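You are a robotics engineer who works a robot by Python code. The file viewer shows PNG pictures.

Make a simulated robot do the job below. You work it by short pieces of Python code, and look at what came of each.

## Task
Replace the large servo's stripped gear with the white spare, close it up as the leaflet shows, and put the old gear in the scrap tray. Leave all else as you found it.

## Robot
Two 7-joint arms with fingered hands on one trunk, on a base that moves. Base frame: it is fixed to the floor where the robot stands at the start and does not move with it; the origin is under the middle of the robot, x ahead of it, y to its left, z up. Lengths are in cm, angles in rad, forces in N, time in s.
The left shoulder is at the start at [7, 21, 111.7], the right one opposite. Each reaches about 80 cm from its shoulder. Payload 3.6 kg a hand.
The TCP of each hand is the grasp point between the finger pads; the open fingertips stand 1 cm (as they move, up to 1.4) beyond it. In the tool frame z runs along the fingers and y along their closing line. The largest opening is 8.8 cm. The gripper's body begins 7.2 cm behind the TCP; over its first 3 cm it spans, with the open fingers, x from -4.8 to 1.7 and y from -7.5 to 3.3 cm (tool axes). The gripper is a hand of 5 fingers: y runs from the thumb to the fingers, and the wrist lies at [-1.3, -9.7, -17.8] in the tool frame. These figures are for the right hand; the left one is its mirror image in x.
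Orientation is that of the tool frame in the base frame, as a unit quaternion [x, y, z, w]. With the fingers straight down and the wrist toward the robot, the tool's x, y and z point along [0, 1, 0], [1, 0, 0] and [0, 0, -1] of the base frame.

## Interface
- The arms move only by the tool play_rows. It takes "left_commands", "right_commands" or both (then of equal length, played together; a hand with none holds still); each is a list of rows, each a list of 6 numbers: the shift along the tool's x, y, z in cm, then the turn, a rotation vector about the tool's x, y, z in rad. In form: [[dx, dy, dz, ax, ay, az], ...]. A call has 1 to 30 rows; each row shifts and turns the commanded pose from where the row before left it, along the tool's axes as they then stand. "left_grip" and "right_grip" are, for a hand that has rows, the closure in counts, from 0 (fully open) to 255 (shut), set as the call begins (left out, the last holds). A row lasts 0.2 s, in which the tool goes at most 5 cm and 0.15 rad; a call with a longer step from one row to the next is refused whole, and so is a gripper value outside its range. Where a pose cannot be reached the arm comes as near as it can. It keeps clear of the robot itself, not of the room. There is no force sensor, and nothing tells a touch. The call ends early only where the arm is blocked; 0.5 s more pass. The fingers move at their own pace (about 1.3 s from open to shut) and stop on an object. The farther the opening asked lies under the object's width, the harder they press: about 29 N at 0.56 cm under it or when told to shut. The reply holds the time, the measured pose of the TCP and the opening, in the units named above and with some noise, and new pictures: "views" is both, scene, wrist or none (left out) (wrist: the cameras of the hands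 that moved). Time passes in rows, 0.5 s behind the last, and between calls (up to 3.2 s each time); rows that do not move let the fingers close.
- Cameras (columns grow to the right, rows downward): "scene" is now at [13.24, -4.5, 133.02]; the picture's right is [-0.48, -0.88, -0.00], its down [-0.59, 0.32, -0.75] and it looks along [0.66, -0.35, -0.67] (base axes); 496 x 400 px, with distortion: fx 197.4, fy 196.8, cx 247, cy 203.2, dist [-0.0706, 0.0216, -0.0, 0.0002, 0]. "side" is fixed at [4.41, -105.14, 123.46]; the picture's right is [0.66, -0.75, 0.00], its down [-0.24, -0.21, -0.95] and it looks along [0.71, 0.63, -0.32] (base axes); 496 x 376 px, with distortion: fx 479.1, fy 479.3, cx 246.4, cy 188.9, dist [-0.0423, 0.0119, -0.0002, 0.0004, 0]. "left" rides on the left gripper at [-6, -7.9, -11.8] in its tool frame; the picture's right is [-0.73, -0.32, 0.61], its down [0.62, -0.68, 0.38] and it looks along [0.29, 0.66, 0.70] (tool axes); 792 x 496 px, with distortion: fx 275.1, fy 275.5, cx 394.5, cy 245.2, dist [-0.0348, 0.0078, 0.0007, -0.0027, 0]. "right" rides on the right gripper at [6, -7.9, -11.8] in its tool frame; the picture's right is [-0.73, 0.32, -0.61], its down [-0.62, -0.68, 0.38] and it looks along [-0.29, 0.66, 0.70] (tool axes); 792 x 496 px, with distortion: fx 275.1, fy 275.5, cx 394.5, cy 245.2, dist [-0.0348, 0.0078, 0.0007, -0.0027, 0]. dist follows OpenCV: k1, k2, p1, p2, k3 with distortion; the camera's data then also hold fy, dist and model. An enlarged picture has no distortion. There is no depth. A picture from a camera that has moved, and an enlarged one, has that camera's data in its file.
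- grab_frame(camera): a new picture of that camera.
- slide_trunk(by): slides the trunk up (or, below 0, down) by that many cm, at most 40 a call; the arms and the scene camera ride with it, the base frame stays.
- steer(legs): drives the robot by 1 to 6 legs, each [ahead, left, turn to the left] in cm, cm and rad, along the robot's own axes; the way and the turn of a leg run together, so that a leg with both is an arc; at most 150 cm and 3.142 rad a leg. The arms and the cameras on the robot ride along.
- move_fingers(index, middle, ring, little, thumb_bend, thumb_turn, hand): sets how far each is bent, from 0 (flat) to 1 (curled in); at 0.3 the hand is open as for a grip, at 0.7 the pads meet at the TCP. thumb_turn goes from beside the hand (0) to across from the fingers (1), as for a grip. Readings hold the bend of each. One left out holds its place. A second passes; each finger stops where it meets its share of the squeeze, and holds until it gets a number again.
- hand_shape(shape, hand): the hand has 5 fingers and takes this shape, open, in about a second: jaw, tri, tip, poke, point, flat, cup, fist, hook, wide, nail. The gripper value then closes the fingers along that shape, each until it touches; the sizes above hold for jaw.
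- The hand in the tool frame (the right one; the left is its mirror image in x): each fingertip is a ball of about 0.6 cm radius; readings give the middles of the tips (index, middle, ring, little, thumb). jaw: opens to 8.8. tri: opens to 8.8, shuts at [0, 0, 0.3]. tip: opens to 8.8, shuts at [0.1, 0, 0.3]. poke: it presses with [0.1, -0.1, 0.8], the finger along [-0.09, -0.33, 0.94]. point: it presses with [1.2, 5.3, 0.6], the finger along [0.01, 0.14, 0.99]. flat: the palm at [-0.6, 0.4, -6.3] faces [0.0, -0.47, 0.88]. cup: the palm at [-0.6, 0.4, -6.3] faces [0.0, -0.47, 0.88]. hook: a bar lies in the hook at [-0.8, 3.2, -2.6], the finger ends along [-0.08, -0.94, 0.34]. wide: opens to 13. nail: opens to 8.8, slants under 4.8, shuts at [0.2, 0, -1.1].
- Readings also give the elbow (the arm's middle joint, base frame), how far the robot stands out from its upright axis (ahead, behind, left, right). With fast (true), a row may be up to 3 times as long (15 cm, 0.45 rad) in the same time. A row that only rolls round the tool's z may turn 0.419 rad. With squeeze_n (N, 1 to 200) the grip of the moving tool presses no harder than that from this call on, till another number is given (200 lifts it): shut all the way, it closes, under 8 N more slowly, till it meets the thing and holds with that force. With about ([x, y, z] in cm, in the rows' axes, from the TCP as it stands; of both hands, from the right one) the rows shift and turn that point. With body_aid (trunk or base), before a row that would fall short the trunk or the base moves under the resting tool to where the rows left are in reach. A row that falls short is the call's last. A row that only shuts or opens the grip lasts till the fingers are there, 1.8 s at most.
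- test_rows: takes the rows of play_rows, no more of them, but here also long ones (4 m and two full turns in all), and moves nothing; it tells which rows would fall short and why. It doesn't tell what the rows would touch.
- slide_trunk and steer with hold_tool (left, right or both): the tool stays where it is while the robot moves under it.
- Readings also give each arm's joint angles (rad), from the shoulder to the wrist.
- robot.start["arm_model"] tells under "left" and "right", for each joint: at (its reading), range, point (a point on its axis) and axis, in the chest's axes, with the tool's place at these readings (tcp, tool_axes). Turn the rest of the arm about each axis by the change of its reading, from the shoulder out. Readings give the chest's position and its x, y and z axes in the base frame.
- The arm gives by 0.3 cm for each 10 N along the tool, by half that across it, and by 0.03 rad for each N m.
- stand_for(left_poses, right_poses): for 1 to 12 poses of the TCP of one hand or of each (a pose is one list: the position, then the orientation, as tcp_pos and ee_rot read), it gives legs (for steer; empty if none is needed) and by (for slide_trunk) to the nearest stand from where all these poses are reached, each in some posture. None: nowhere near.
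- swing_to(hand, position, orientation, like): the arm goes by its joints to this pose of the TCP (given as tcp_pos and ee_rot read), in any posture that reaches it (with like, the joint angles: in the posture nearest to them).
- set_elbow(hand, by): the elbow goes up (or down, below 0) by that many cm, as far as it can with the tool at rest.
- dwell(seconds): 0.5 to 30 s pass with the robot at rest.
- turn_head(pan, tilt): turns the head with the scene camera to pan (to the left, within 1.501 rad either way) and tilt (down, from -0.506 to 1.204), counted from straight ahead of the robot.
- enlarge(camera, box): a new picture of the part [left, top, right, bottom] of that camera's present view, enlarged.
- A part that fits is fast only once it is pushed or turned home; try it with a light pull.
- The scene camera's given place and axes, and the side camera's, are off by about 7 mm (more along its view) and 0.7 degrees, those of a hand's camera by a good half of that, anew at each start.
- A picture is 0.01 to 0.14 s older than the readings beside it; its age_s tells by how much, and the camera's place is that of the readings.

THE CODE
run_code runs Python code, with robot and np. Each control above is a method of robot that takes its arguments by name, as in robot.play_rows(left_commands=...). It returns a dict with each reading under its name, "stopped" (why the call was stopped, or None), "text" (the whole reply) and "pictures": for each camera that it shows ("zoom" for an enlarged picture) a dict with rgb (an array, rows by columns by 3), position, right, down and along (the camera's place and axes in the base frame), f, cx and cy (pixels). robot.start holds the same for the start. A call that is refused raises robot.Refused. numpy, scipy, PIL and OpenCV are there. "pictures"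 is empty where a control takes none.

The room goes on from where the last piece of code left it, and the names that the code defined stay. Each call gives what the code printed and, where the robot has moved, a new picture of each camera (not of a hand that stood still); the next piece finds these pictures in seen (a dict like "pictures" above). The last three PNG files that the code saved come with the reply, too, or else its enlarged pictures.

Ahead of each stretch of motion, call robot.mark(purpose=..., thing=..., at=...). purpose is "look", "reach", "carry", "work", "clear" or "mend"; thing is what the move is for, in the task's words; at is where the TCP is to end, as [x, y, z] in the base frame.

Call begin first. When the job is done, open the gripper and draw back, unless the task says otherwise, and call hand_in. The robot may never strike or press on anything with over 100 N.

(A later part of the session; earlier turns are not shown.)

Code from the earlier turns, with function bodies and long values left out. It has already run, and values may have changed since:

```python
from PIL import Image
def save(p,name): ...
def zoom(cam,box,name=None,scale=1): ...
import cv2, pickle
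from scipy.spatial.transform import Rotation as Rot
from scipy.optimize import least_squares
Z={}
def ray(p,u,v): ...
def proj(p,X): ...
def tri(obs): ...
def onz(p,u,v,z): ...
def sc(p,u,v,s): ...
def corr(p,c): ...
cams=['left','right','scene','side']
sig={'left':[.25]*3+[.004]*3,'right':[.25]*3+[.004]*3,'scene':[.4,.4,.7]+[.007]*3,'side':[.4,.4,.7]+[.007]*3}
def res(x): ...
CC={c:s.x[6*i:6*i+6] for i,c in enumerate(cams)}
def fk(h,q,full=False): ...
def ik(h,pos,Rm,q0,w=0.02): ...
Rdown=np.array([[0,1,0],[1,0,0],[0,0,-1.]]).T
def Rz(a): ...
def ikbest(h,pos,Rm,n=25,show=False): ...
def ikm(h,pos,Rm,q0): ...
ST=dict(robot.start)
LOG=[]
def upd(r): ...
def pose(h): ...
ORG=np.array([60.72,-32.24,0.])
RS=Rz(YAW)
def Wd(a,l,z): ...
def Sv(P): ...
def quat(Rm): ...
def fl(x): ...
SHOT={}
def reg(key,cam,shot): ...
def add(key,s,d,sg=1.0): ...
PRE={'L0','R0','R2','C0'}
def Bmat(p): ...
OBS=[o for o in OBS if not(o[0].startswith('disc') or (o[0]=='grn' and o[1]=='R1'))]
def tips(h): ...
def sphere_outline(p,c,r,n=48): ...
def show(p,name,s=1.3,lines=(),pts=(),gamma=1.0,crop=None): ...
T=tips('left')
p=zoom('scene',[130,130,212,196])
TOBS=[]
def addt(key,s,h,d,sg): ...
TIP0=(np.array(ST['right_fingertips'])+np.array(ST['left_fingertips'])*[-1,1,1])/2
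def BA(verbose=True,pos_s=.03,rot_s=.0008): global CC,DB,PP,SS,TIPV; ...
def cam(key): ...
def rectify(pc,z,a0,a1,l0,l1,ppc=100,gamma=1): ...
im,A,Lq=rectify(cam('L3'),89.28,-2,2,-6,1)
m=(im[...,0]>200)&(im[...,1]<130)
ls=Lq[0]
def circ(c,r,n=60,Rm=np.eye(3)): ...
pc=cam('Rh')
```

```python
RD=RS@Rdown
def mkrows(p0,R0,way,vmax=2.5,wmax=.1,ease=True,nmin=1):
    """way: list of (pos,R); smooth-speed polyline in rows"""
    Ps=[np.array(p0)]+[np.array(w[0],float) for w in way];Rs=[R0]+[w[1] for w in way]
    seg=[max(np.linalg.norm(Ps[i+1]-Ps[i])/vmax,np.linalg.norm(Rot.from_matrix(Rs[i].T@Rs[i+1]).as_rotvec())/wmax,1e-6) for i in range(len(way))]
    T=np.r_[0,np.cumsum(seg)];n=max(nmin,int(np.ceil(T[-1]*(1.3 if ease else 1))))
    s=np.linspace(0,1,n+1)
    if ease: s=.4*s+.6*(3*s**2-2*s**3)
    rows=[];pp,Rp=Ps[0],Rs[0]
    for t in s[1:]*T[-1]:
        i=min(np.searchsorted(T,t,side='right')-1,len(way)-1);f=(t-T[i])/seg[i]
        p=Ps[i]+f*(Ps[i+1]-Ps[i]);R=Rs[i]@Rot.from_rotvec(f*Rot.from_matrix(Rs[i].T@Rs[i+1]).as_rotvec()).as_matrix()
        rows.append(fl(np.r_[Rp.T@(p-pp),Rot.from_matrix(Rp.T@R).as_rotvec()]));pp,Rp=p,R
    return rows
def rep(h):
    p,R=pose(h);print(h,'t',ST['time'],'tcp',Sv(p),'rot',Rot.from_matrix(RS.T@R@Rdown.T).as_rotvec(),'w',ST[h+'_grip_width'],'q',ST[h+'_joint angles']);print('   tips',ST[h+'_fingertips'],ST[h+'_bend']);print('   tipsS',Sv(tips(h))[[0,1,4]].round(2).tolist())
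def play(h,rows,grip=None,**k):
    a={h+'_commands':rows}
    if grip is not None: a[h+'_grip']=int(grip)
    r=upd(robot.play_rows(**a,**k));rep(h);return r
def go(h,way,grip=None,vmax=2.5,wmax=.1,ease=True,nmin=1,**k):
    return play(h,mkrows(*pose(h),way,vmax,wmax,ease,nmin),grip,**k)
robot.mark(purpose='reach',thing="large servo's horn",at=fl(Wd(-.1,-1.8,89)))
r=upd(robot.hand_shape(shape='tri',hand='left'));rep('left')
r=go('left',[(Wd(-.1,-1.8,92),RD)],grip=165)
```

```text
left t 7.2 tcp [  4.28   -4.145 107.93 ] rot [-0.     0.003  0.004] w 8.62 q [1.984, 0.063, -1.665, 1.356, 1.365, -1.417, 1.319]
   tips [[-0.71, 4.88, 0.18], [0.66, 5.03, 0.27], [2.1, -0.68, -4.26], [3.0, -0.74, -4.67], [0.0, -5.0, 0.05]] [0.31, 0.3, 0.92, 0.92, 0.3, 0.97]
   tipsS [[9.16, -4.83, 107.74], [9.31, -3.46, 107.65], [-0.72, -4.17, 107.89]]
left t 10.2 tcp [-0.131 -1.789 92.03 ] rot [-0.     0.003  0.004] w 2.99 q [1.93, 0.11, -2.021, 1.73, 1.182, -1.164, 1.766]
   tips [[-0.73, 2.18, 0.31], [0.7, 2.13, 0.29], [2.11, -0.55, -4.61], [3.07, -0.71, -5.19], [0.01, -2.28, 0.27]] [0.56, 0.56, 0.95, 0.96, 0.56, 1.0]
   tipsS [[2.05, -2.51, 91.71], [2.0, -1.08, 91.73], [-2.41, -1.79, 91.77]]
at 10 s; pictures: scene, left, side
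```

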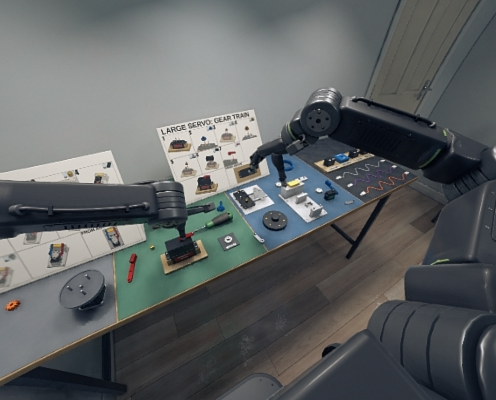

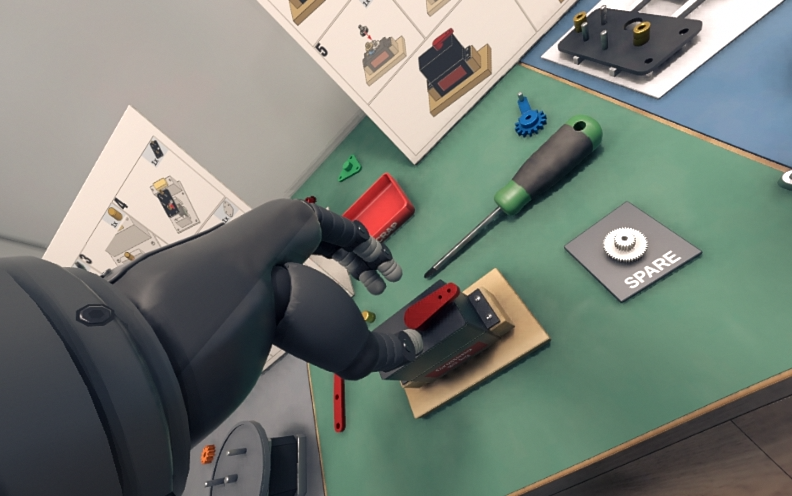

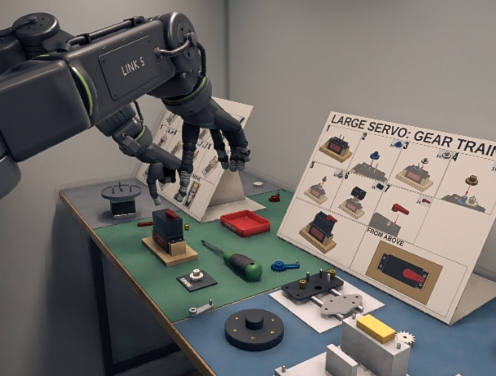

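```python
def shot(key,c,box,sid=None):
    Z[key]=zoom(c,box);reg(key,c,sid or ('S' if c=='side' else key));return cam(key)
def boxat(c,P,k=6):
    p=robot.grab_frame(camera=c)['pictures'][c];u,v=proj(corr(p,CC[c]),P);H,W_=p['rgb'].shape[:2]
    w,h=W_/k,H/k;u=np.clip(u,w/2,W_-w/2);v=np.clip(v,h/2,H-h/2)
    return [u-w/2,v-h/2,u+w/2,v+h/2]
def known(pc,names=None):
    return [proj(pc,v) for k,v in PP.items() if (v-pc['position'])@pc['along']>1]
T=tips('left')
pc=shot('L4','left',[345,245,565,425]);show(pc,'a.png',pts=known(pc),lines=[sphere_outline(pc,t,.6) for t in T[[0,1,4]]],gamma=.7)
pc=shot('R4','right',boxat('right',Wd(0,-1,88),4));show(pc,'b.png',pts=known(pc),lines=[sphere_outline(pc,t,.6) for t in T[[0,1,4]]],gamma=.7)
pc=shot('S4','side',boxat('side',Wd(0,-1,89)));show(pc,'c.png',2,pts=known(pc),lines=[sphere_outline(pc,t,.6) for t in T[[0,1,4]]],gamma=.7)
print(LOG[-1]['text'])
```

```text
time: 10.2
left_tcp_pos: [60.12, -33.93, 92.03]
left_ee_rot: [0.794, 0.608, -0.001, -0.001]
left_grip_width: 2.99
left_shape: tri
left_bend: [0.56, 0.56, 0.95, 0.96, 0.56, 1.0]
left_fingertips: [[-0.73, 2.18, 0.31], [0.7, 2.13, 0.29], [2.11, -0.55, -4.61], [3.07, -0.71, -5.19], [0.01, -2.28, 0.27]]
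left_joint angles: [1.93, 0.11, -2.021, 1.73, 1.182, -1.164, 1.766]
left_elbow: [52.02, -3.05, 121.45]
right_tcp_pos: [50.14, -56.12, 103.94]
right_ee_rot: [0.658, 0.753, 0.0, -0.001]
right_grip_width: 8.79
right_shape: jaw
right_bend: [0.3, 0.3, 0.3, 0.3, 0.3, 0.97]
right_fingertips: [[0.41, 4.86, 0.13], [-0.86, 5.0, 0.3], [-2.34, 4.93, 0.05], [-3.66, 4.74, -1.62], [-0.03, -5.08, 0.08]]
right_joint angles: [2.126, 1.356, -1.85, 2.03, 1.607, -1.134, 0.302]
right_elbow: [13.13, -67.22, 116.01]
left joints allow a turn about the tool's z of: [2.269, -1.047]
trunk travel left (down, up): [-65.4, 28.6]
robot x, y, heading: [11.78, -14.75, -0.265]
stands out: [57.1, 26.7, 27.8, 57.4]
chest position: [11.84, -14.8, 111.86]
chest axes: [[0.9652, -0.2616, -0.0027], [0.2616, 0.9652, 0.0016], [0.0022, -0.0022, 1.0]]
head pan, tilt: [-0.496, 0.726]
at 10 s; pictures: a.png, b.png, c.png
```

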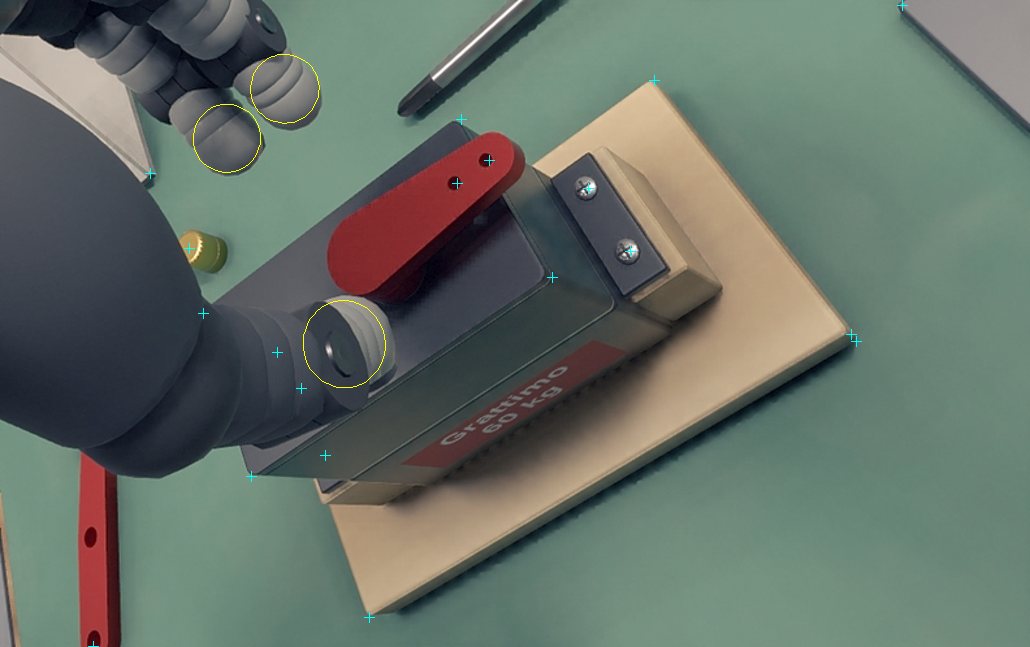

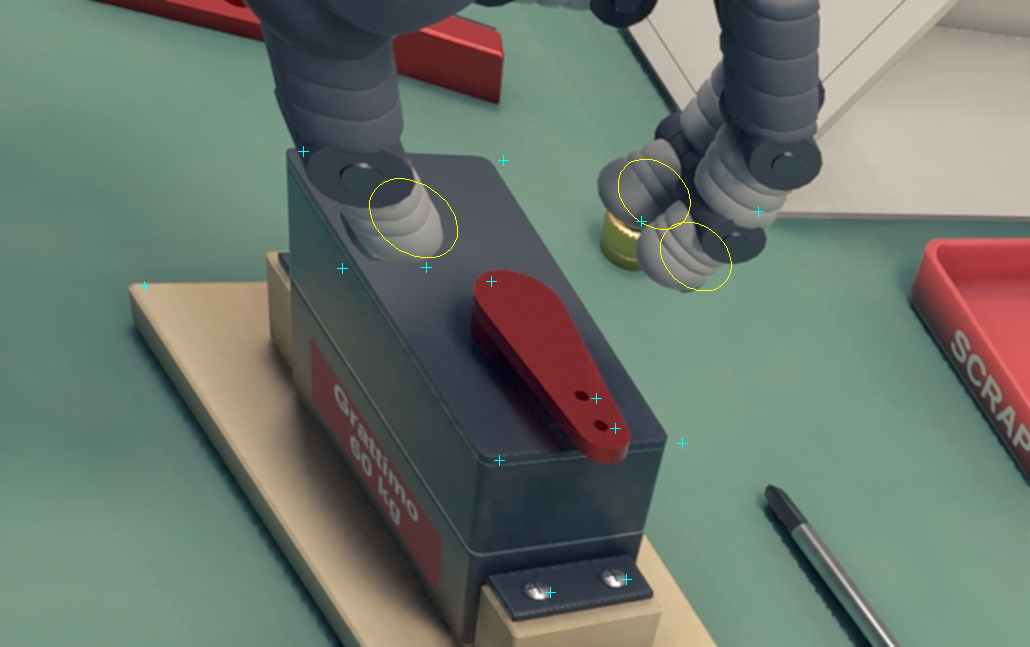

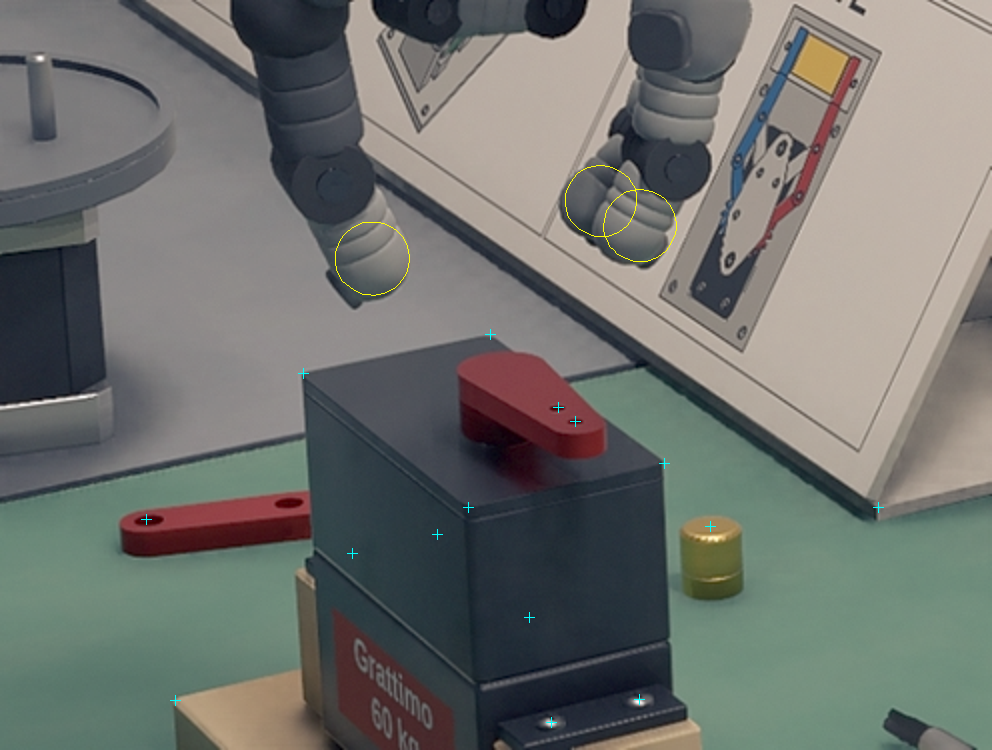

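```python
add('L4',1.3,{'scrFR':(627,251),'scrBR':(585,188),'hole1':(454,183),'hole2':(486,160),'brd_FL':(369,615),'brd_FR':(849,331),'brd_BR':(652,80),'cov_FL':(250,477),'cov_FR':(548,277),'cov_BR':(458,119),'redhole':(93,640),'pad_BL':(901,8),'claw_c':(154,179)})
add('R4',1.3,{'scrFR':(537,590),'scrBR':(613,577),'hole1':(581,396),'hole2':(600,426),'brd_FL':(128,284),'cov_FL':(286,149),'cov_BL':(487,156),'cov_FR':(483,459),'cov_BR':(668,442)})
add('S4',2,{'scrFR':(551,721),'scrBR':(639,700),'hole1':(558,408),'hole2':(576,422),'redhole':(148,520),'brass':(711,527),'claw_c':(876,513)})
pc=shot('R4b','right',[90,30,400,300],'R4');show(pc,'a.png',pts=known(pc),gamma=.8)
pc=shot('L4b','left',[400,80,720,310],'L4');show(pc,'b.png',pts=known(pc),gamma=.8)
pc=shot('Sf2','side',[170,130,262,200]);show(pc,'c.png',2,lines=[sphere_outline(pc,t,.6) for t in tips('right')],gamma=.6)
```

```text
at 10 s; pictures: a.png, b.png, c.png
```

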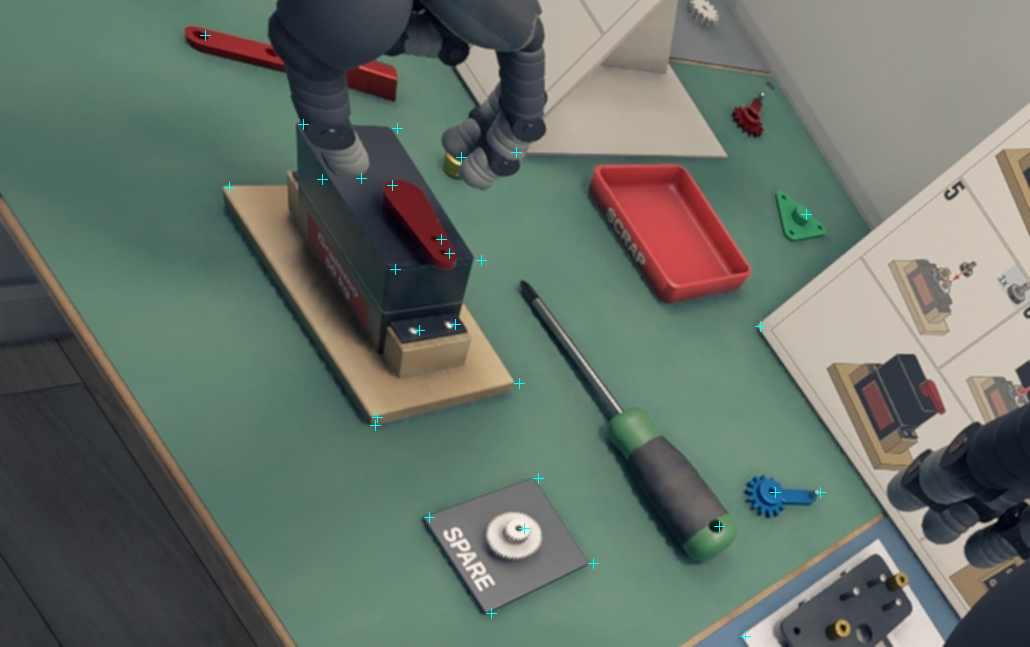

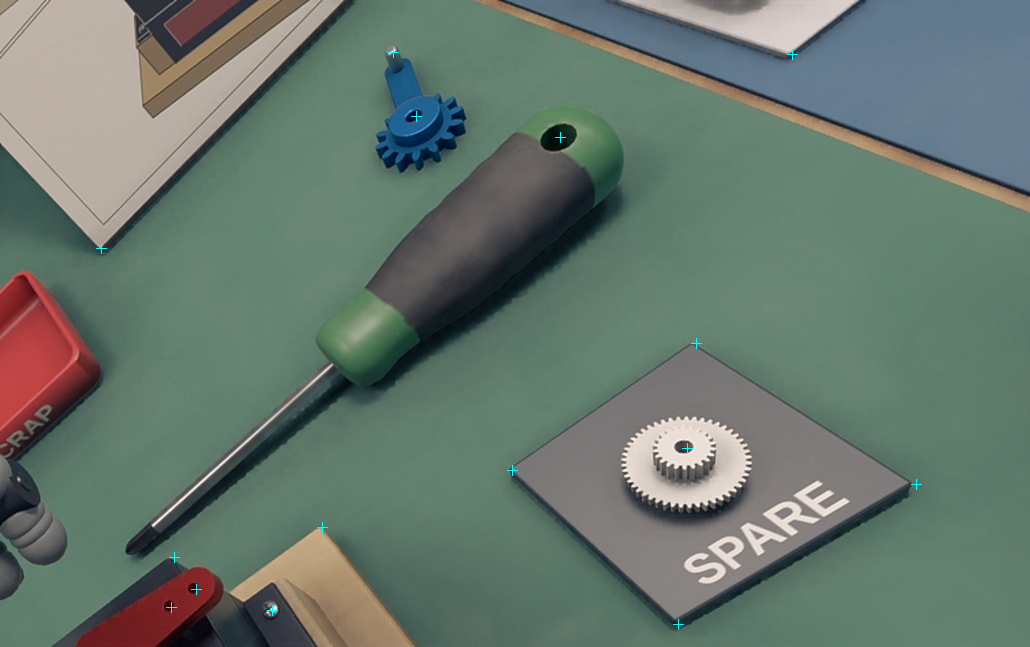

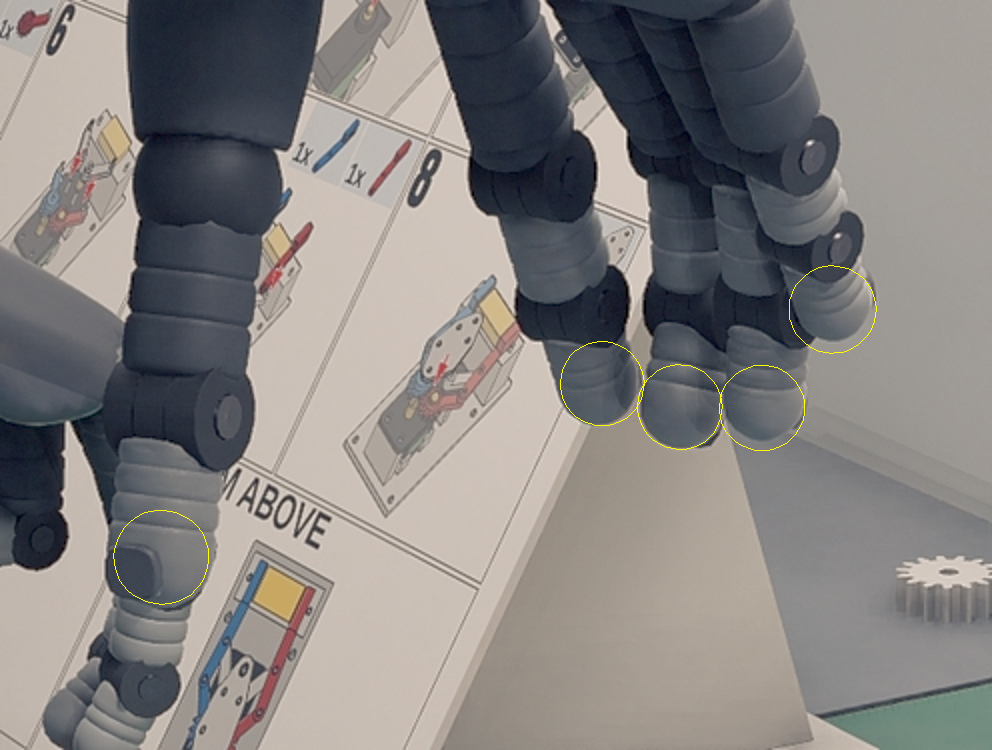

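```python
for k in ['R3','R4','L3','L4']: print(k,Z[k]['position'],np.round(Bmat(Z[k]).T.ravel(),4).tolist(),Z[k]['age_s'])
print(Rot.from_matrix(Bmat(Z['R4'])@Bmat(Z['R3']).T).as_rotvec()*1000)
add('R4b',1.3,{'spare':(519,528),'pad_FL':(422,518),'pad_FR':(485,612),'pad_BL':(533,478),'pad_BR':(588,563),'leaf_c':(758,326),'grn':(803,213),'bluepin':(817,491),'sdhole':(716,525),'redhole':(196,36),'brd_FR':(371,418),'brd_BR':(514,382),'white_c':(742,636)})
add('L4b',1.3,{'spare':(683,447),'pad_FL':(675,620),'pad_FR':(912,482),'pad_BR':(694,344),'leaf_c':(102,251),'bluepin':(392,51),'bluehole':(413,116),'sdhole':(558,137),'white_c':(790,55)})
TOBS=[t for t in TOBS if t[3]!='Sf']
addt('Sf2',2,'right',{4:(161,554),0:(599,386),1:(682,408),2:(765,402),3:(836,305)},2)
BA(False,pos_s=.1,rot_s=.003)
for k,v in SS.items():
    B=Bmat(Z[[kk for kk in SHOT if SHOT[kk][1]==k][0]]);print(k,B@v[:3],B@v[3:]*1000)
```

```text
R3 [ 41.54 -51.46 115.86] [0.4191, -0.6785, 0.6033, -0.5934, -0.7076, -0.3836, 0.6871, -0.1973, -0.6992] 0.096
R4 [ 41.4  -51.17 115.83] [0.4207, -0.6761, 0.6049, -0.5912, -0.7101, -0.3825, 0.6881, -0.1967, -0.6984] 0.089
L3 [ 54.57 -41.48 119.7 ] [-0.5033, -0.6136, -0.6084, -0.4957, 0.7817, -0.3784, 0.7078, 0.1111, -0.6976] 0.088
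L4 [ 50.96 -37.74 103.84] [-0.5025, -0.6157, -0.607, -0.4957, 0.7804, -0.3812, 0.7084, 0.1094, -0.6973] 0.081
[-2.038 -0.608  2.862]
rms 0.5429102426057595 drive [-0.011 -0.009 -0.   ] tips [[0.05, -0.0, 0.05], [-0.06, -0.04, 0.01], [0.01, 0.05, -0.05], [-0.01, 0.02, -0.02], [-0.01, -0.15, 0.0]]
left [ 0.324 -0.387 -0.347] [1.131 3.372 0.662] +- [0.089 0.088 0.107] [2.585 2.864 2.281]
right [-0.107 -0.007  0.746] [-5.352 -3.228 -6.454] +- [0.095 0.09  0.11 ] [2.893 2.688 2.49 ]
scene [0.585 0.112 0.439] [-0.535  3.688 -1.588] +- [0.211 0.204 0.193] [3.439 3.654 3.111]
side [-0.17  -0.193 -0.021] [ 5.862 -6.833 -4.628] +- [0.189 0.185 0.309] [3.64  3.715 3.791]
  out redhole L4 [1.217 2.662]
  out claw_c L4 [-0.778 -2.818]
C0 [-0.019 -0.017  0.009] [-0.662  0.165 -0.884]
C3 [ 0.009 -0.005 -0.02 ] [0.19  0.191 0.582]
L0 [ 0.023 -0.012  0.021] [-1.799  0.151  0.361]
L3 [ 0.006 -0.01   0.011] [-0.228  1.107 -1.116]
L4 [-0.05  -0.026 -0.018] [ 1.031 -0.801 -0.444]
R0 [-0.007  0.106 -0.074] [ 0.653  4.223 -0.861]
R2 [ 0.    -0.036  0.018] [ 0.356 -0.336  1.298]
R3 [-0.01   0.045 -0.009] [-1.467  0.67   2.016]
R4 [ 0.055 -0.098  0.015] [-0.62  -0.675 -1.696]
S [-0.004  0.009  0.01 ] [ 0.28  -0.899  1.126]
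at 10 s; pictures: none, as the robot has not moved
```

```python
for k in ['hole1','hole2','cov_FL','cov_BR','scrFR','scrBR','spare']: print(k,Sv(PP[k]))
hz=PP['hole1'][2];ha,hl=Sv(PP['hole1'])[:2];hl+=2.2
print(ha,hl,hz)
robot.mark(purpose='reach',thing="large servo's horn",at=fl(Wd(ha,hl-.25,hz)))
r=go('left',[(Wd(ha+.03,hl-.25,hz),RD)],vmax=1.2)
r=play('left',[[0]*6],grip=255,squeeze_n=20)
def views(P,hands=('left',),k=6,gamma=.7,tag=None,side=True,extra=None):
    out={};names=iter(['a.png','b.png','c.png'])
    for c in list(hands)+(['side'] if side else []):
        key=(tag or 'tmp')+c;pc=shot(key,c,boxat(c,P,k));out[c]=pc
        show(pc,next(names),2 if c in('side','scene') else 1.3,gamma=gamma,lines=extra(pc) if extra else ())
    return out
V=views(Wd(0,-2,87.5),('left','right'),k=5,tag='hg')
```

```text
hole1 [-0.058 -3.633 89.238]
hole2 [-0.057 -4.336 89.23 ]
cov_FL [-1.827  3.252 87.965]
cov_BR [ 1.69  -3.91  87.969]
scrFR [-0.834 -4.535 84.112]
scrBR [ 0.774 -4.516 84.114]
spare [ -0.982 -14.827  82.212]
-0.05844573221182623 -1.4331841776026941 89.23764429196783
left t 11.5 tcp [-0.087 -1.683 89.24 ] rot [ 0.004  0.002 -0.004] w 2.99 q [1.874, 0.101, -2.051, 1.716, 1.121, -1.143, 1.791]
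   tips [[-0.73, 2.18, 0.31], [0.7, 2.13, 0.29], [2.11, -0.55, -4.61], [3.07, -0.71, -5.19], [0.01, -2.28, 0.27]] [0.56, 0.56, 0.95, 0.96, 0.56, 1.0]
   tipsS [[2.09, -2.42, 88.92], [2.04, -0.99, 88.95], [-2.37, -1.66, 88.97]]
left t 12.9 tcp [-0.129 -1.684 89.21 ] rot [ 0.003  0.    -0.004] w 0.89 q [1.874, 0.101, -2.051, 1.717, 1.119, -1.143, 1.792]
   tips [[-0.8, 0.97, 0.24], [0.82, 1.0, 0.29], [2.15, -0.59, -4.94], [2.94, -0.7, -5.42], [0.0, -1.06, 0.17]] [0.66, 0.67, 0.97, 0.98, 0.66, 1.0]
   tipsS [[0.84, -2.49, 88.97], [0.87, -0.87, 88.92], [-1.19, -1.68, 89.04]]
at 13 s; pictures: scene, left, side, a.png, b.png, c.png
```

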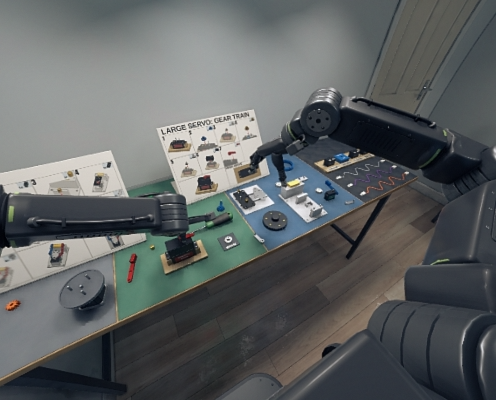

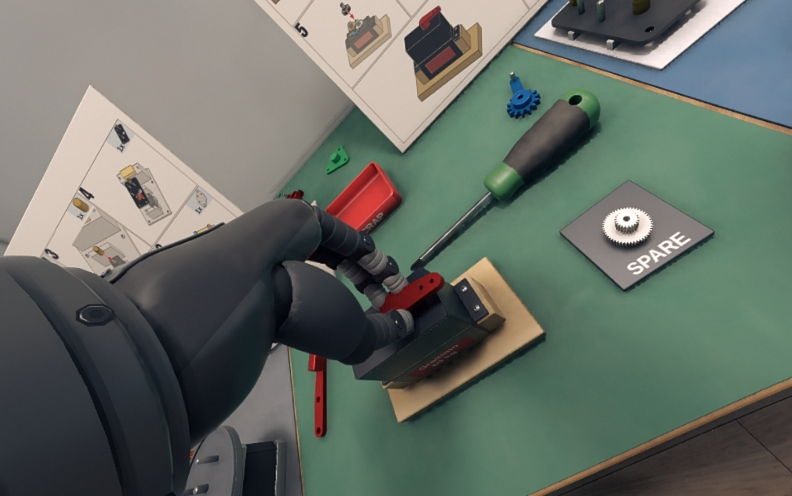

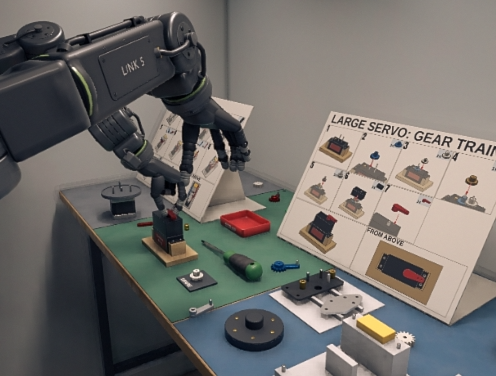

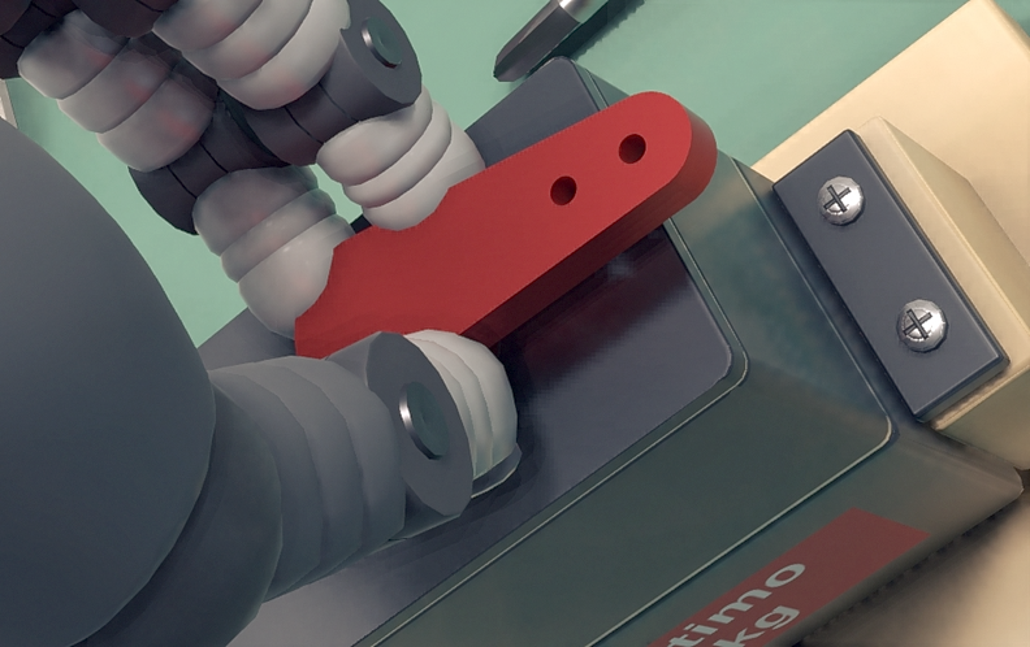

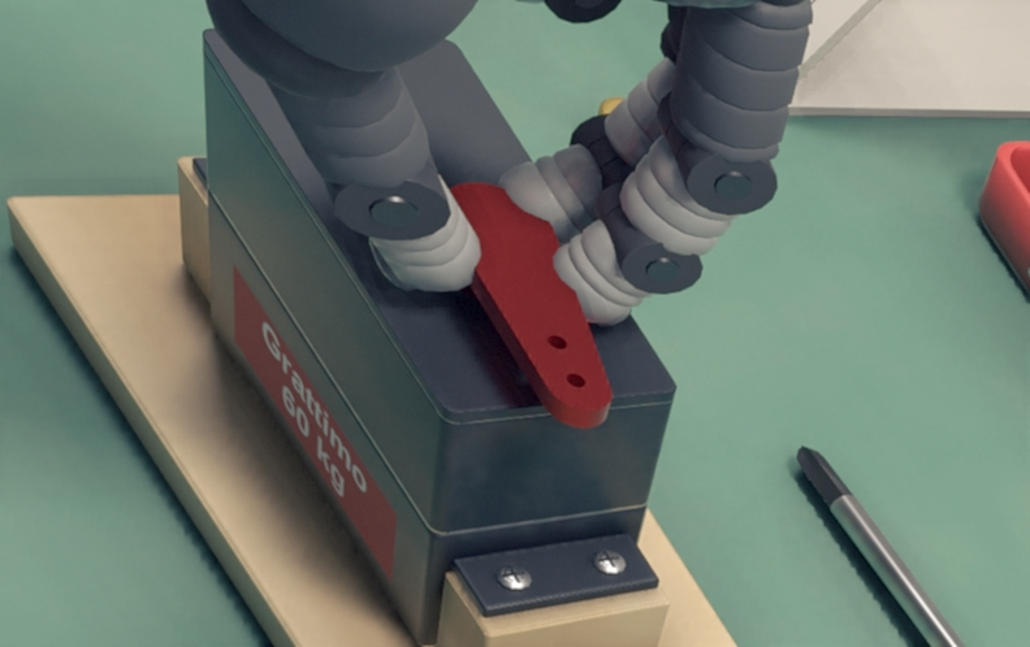

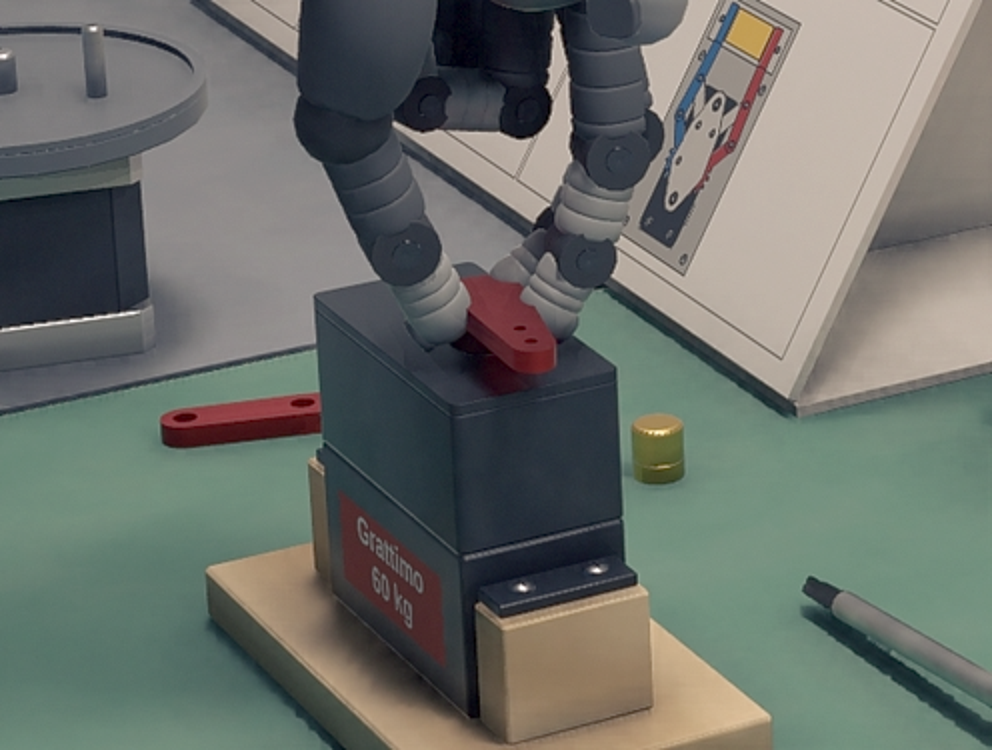

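```python
HORN_GRIP=pose('left')
Z['Sref']=zoom('side',[130,200,230,275]);reg('Sref','side','S')
robot.mark(purpose='work',thing="large servo's horn",at=fl(HORN_GRIP[0]+[0,0,.5]))
r=play('left',[[0,0,-.15,0,0,0]]*2+[[0,0,-.2,0,0,0]])
V=views(Wd(0,-2,87.5),('left',),k=5,tag='h1',side=False)
p=zoom('side',[130,200,230,275]);show(p,'b.png',2,gamma=.7)
d=np.abs(p['rgb'].astype(int)-Z['Sref']['rgb']).clip(0,63)*4;Image.fromarray(d.astype(np.uint8)).resize((992,750)).save('c.png')
```

```text
left t 14.4 tcp [-0.016 -1.602 89.77 ] rot [ 0.003 -0.002 -0.006] w 0.68 q [1.881, 0.105, -2.046, 1.723, 1.117, -1.148, 1.792]
   tips [[-0.66, 1.03, 0.48], [0.85, 0.89, 0.33], [2.12, -0.43, -5.41], [3.05, -0.46, -5.9], [-0.08, -0.99, 0.19]] [0.65, 0.68, 1.0, 1.0, 0.66, 1.0]
   tipsS [[1.01, -2.27, 89.29], [0.88, -0.76, 89.44], [-1.01, -1.68, 89.58]]
at 14 s; pictures: scene, left, side, a.png, b.png, c.png
```

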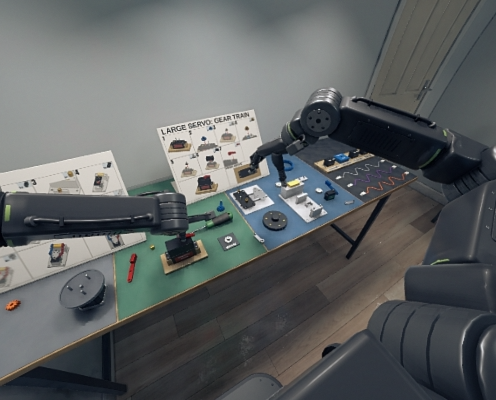

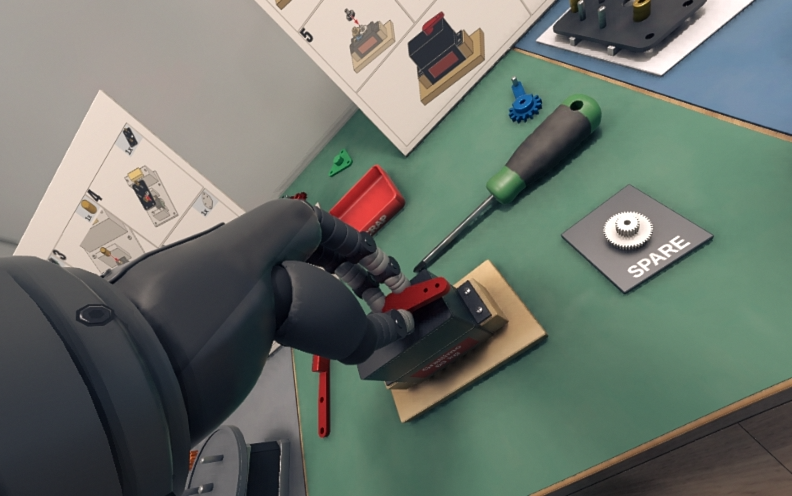

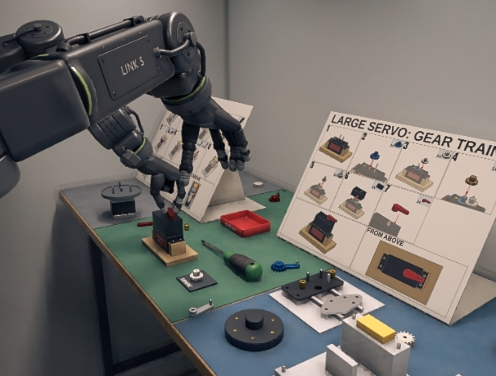

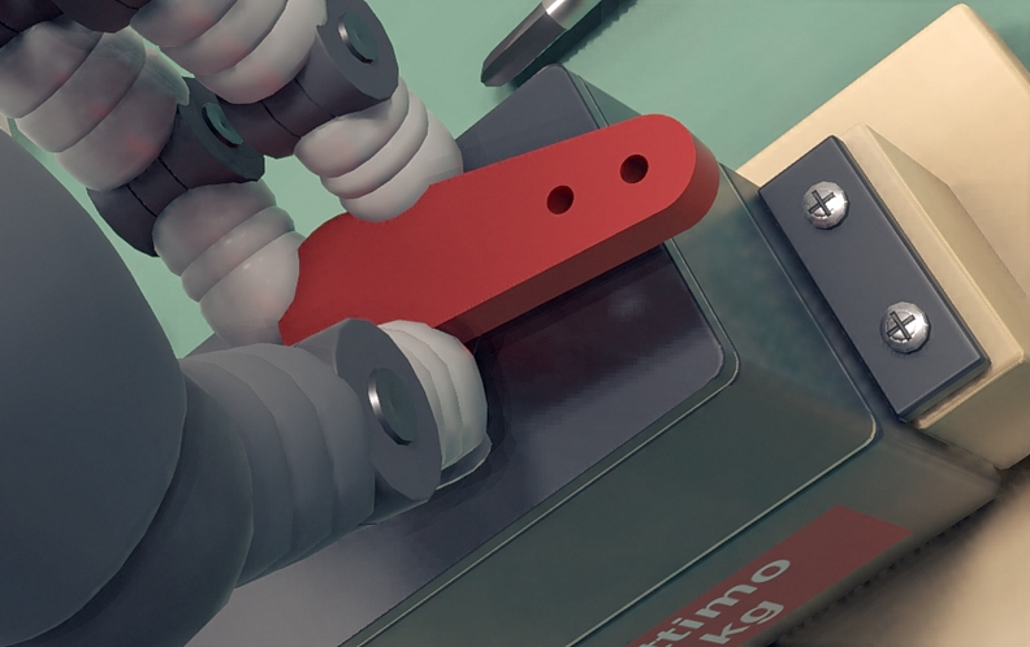

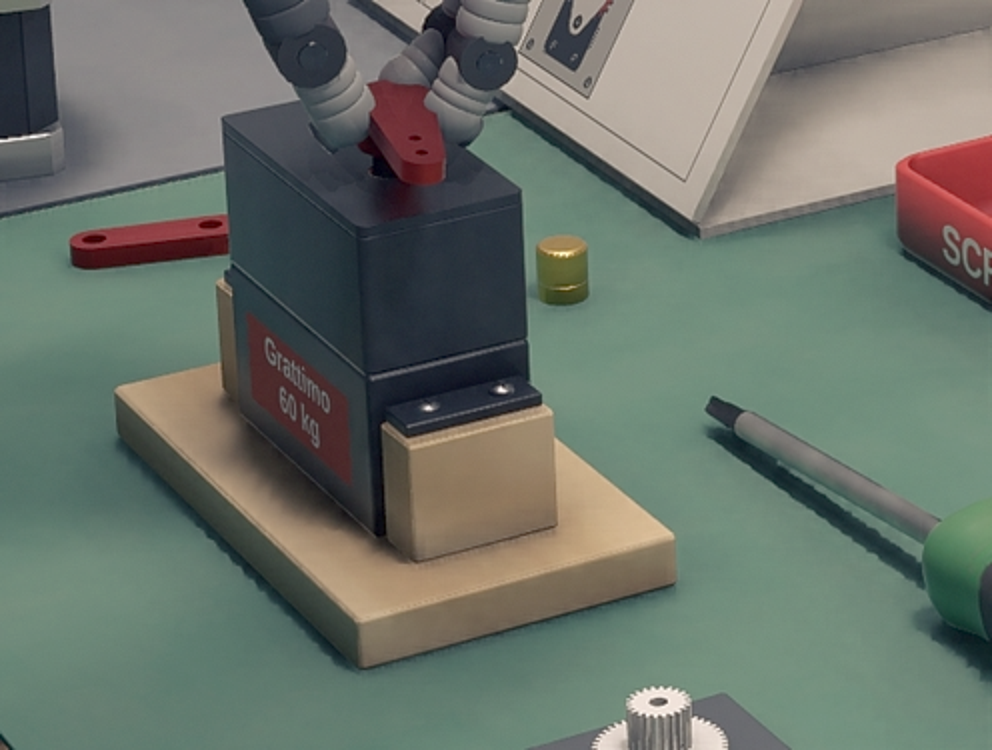

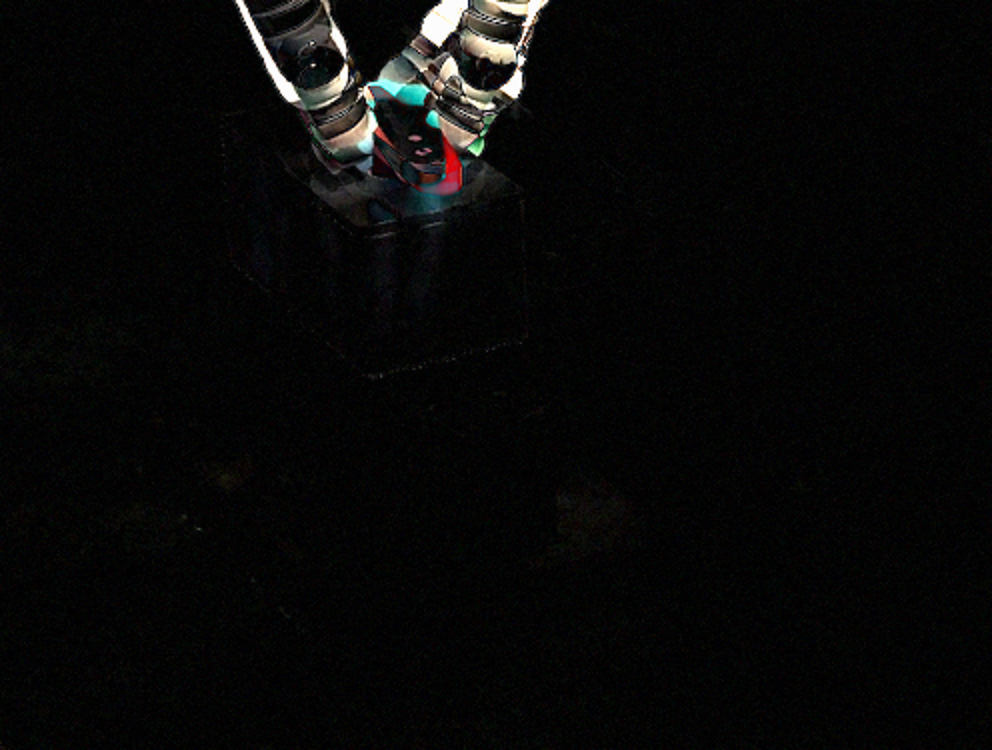

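```python
def horn_lines(pc,c,Rm):
    # c: centre of top face; Rm columns: across, along(+l = away from arm), up
    t=np.linspace(-.1,np.pi+.1,30);o=np.r_[np.stack([.745*np.cos(t),.745*np.sin(t),0*t],1),np.stack([-.45*np.cos(t*.93+.11),-3.0-.45*np.sin(t*.93+.11),0*t],1)];o=np.r_[o,o[:1]]
    L=[o,o+[0,0,-.45],circ([0,0,-1.15],.745),circ([0,-2.2,0],.12,20),circ([0,-2.9,0],.12,20)]
    return [proj(pc,c+l@Rm.T) for l in L]
V=views(Wd(0,-2.3,89),('left','right'),k=6,tag='h1')
```

```text
at 14 s; pictures: a.png, b.png, c.png
```

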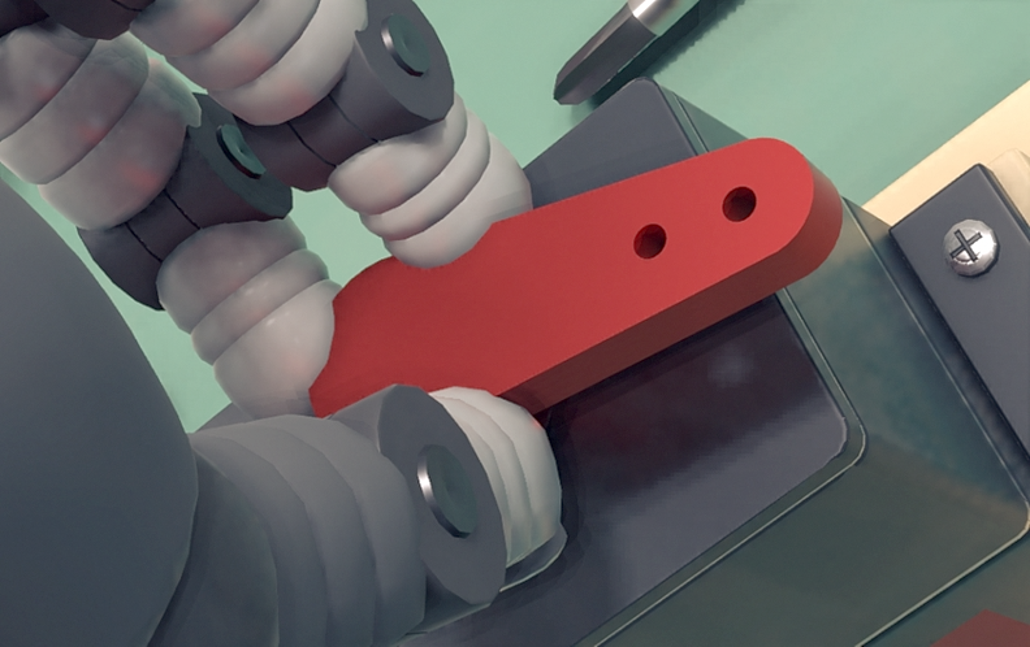

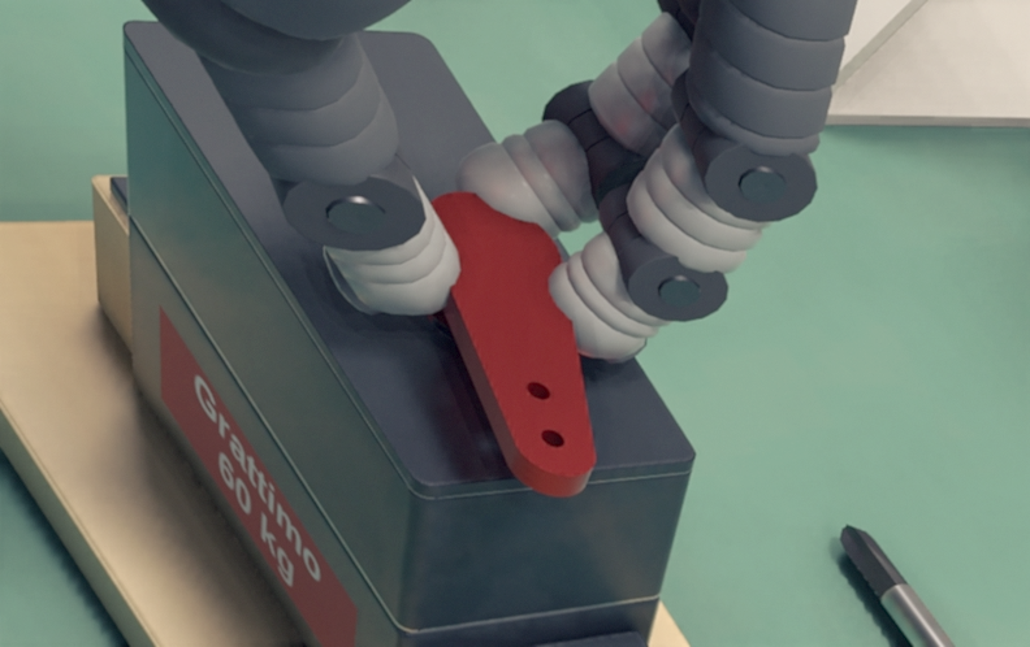

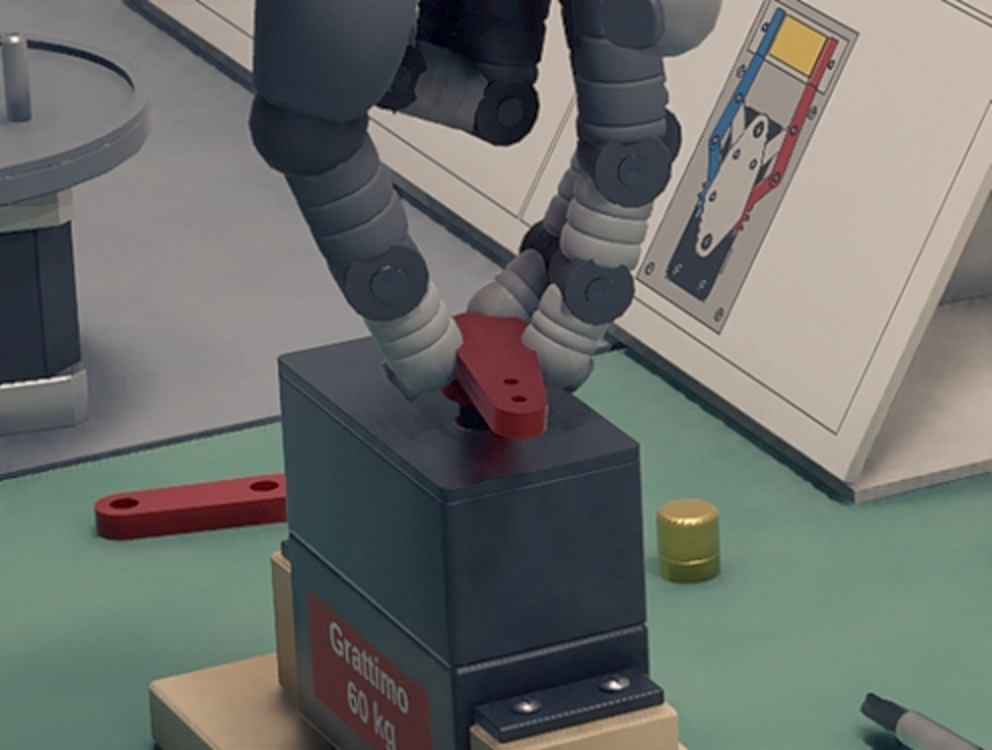

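```python
def U(u,v,s): return ((u+.5)/s-.5,(v+.5)/s-.5)
def segdist(q,L):
    a=L[:-1];b=L[1:];d=b-a;t=np.clip(((q-a)*d).sum(1)/np.maximum((d*d).sum(1),1e-9),0,1);return np.sqrt(((a+t[:,None]*d-q)**2).sum(1).min()+1e-6)
def fit_horn(data,x0):
    def f(x):
        c=Wd(*x[:3]);Rm=RS@Rot.from_rotvec(x[3:]).as_matrix();r=[]
        for pc,s,holes,top,*rest in data:
            if holes: r+=list((proj(pc,c+np.array([[0,-2.2,0],[0,-2.9,0]])@Rm.T)-np.array([U(*h,s) for h in holes])).ravel())
            L=horn_lines(pc,c,Rm)
            r+=[segdist(np.array(U(*q,s)),L[0]) for q in top]
            if rest: r+=[segdist(np.array(U(*q,s)),L[1]) for q in rest[0]]
            if len(rest)>1: r+=[segdist(np.array(U(*q,s)),L[2]) for q in rest[1]]
        return np.r_[r,x[3:5]/.2]
    s=least_squares(f,x0);print('horn',s.x,'rms',np.sqrt(np.mean(s.fun**2)));return s.x
x=fit_horn([(V['left'],1.3,[(650,241),(739,203)],[(560,201),(700,153),(345,285),(375,263),(560,365),(700,289),(813,190)],[(600,385),(760,303)]),
            (V['right'],1.3,[(538,390),(552,438)],[(580,360),(593,440),(470,350),(500,425),(452,193),(555,250)],[(560,497)]),
            (V['side'],2,[(511,381),(519,399)],[])],[0,-1.4,89.7,0,0,-.1])
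for c,n in zip(['left','right','side'],'abc'): show(V[c],n+'.png',2 if c=='side' else 1.3,gamma=.7,lines=horn_lines(V[c],Wd(*x[:3]),RS@Rot.from_rotvec(x[3:]).as_matrix()),pts=known(V[c]))
```

```text
horn [-0.067 -1.649 89.744  0.065  0.062 -0.235] rms 1.4462061982641725
at 14 s; pictures: a.png, b.png, c.png
```

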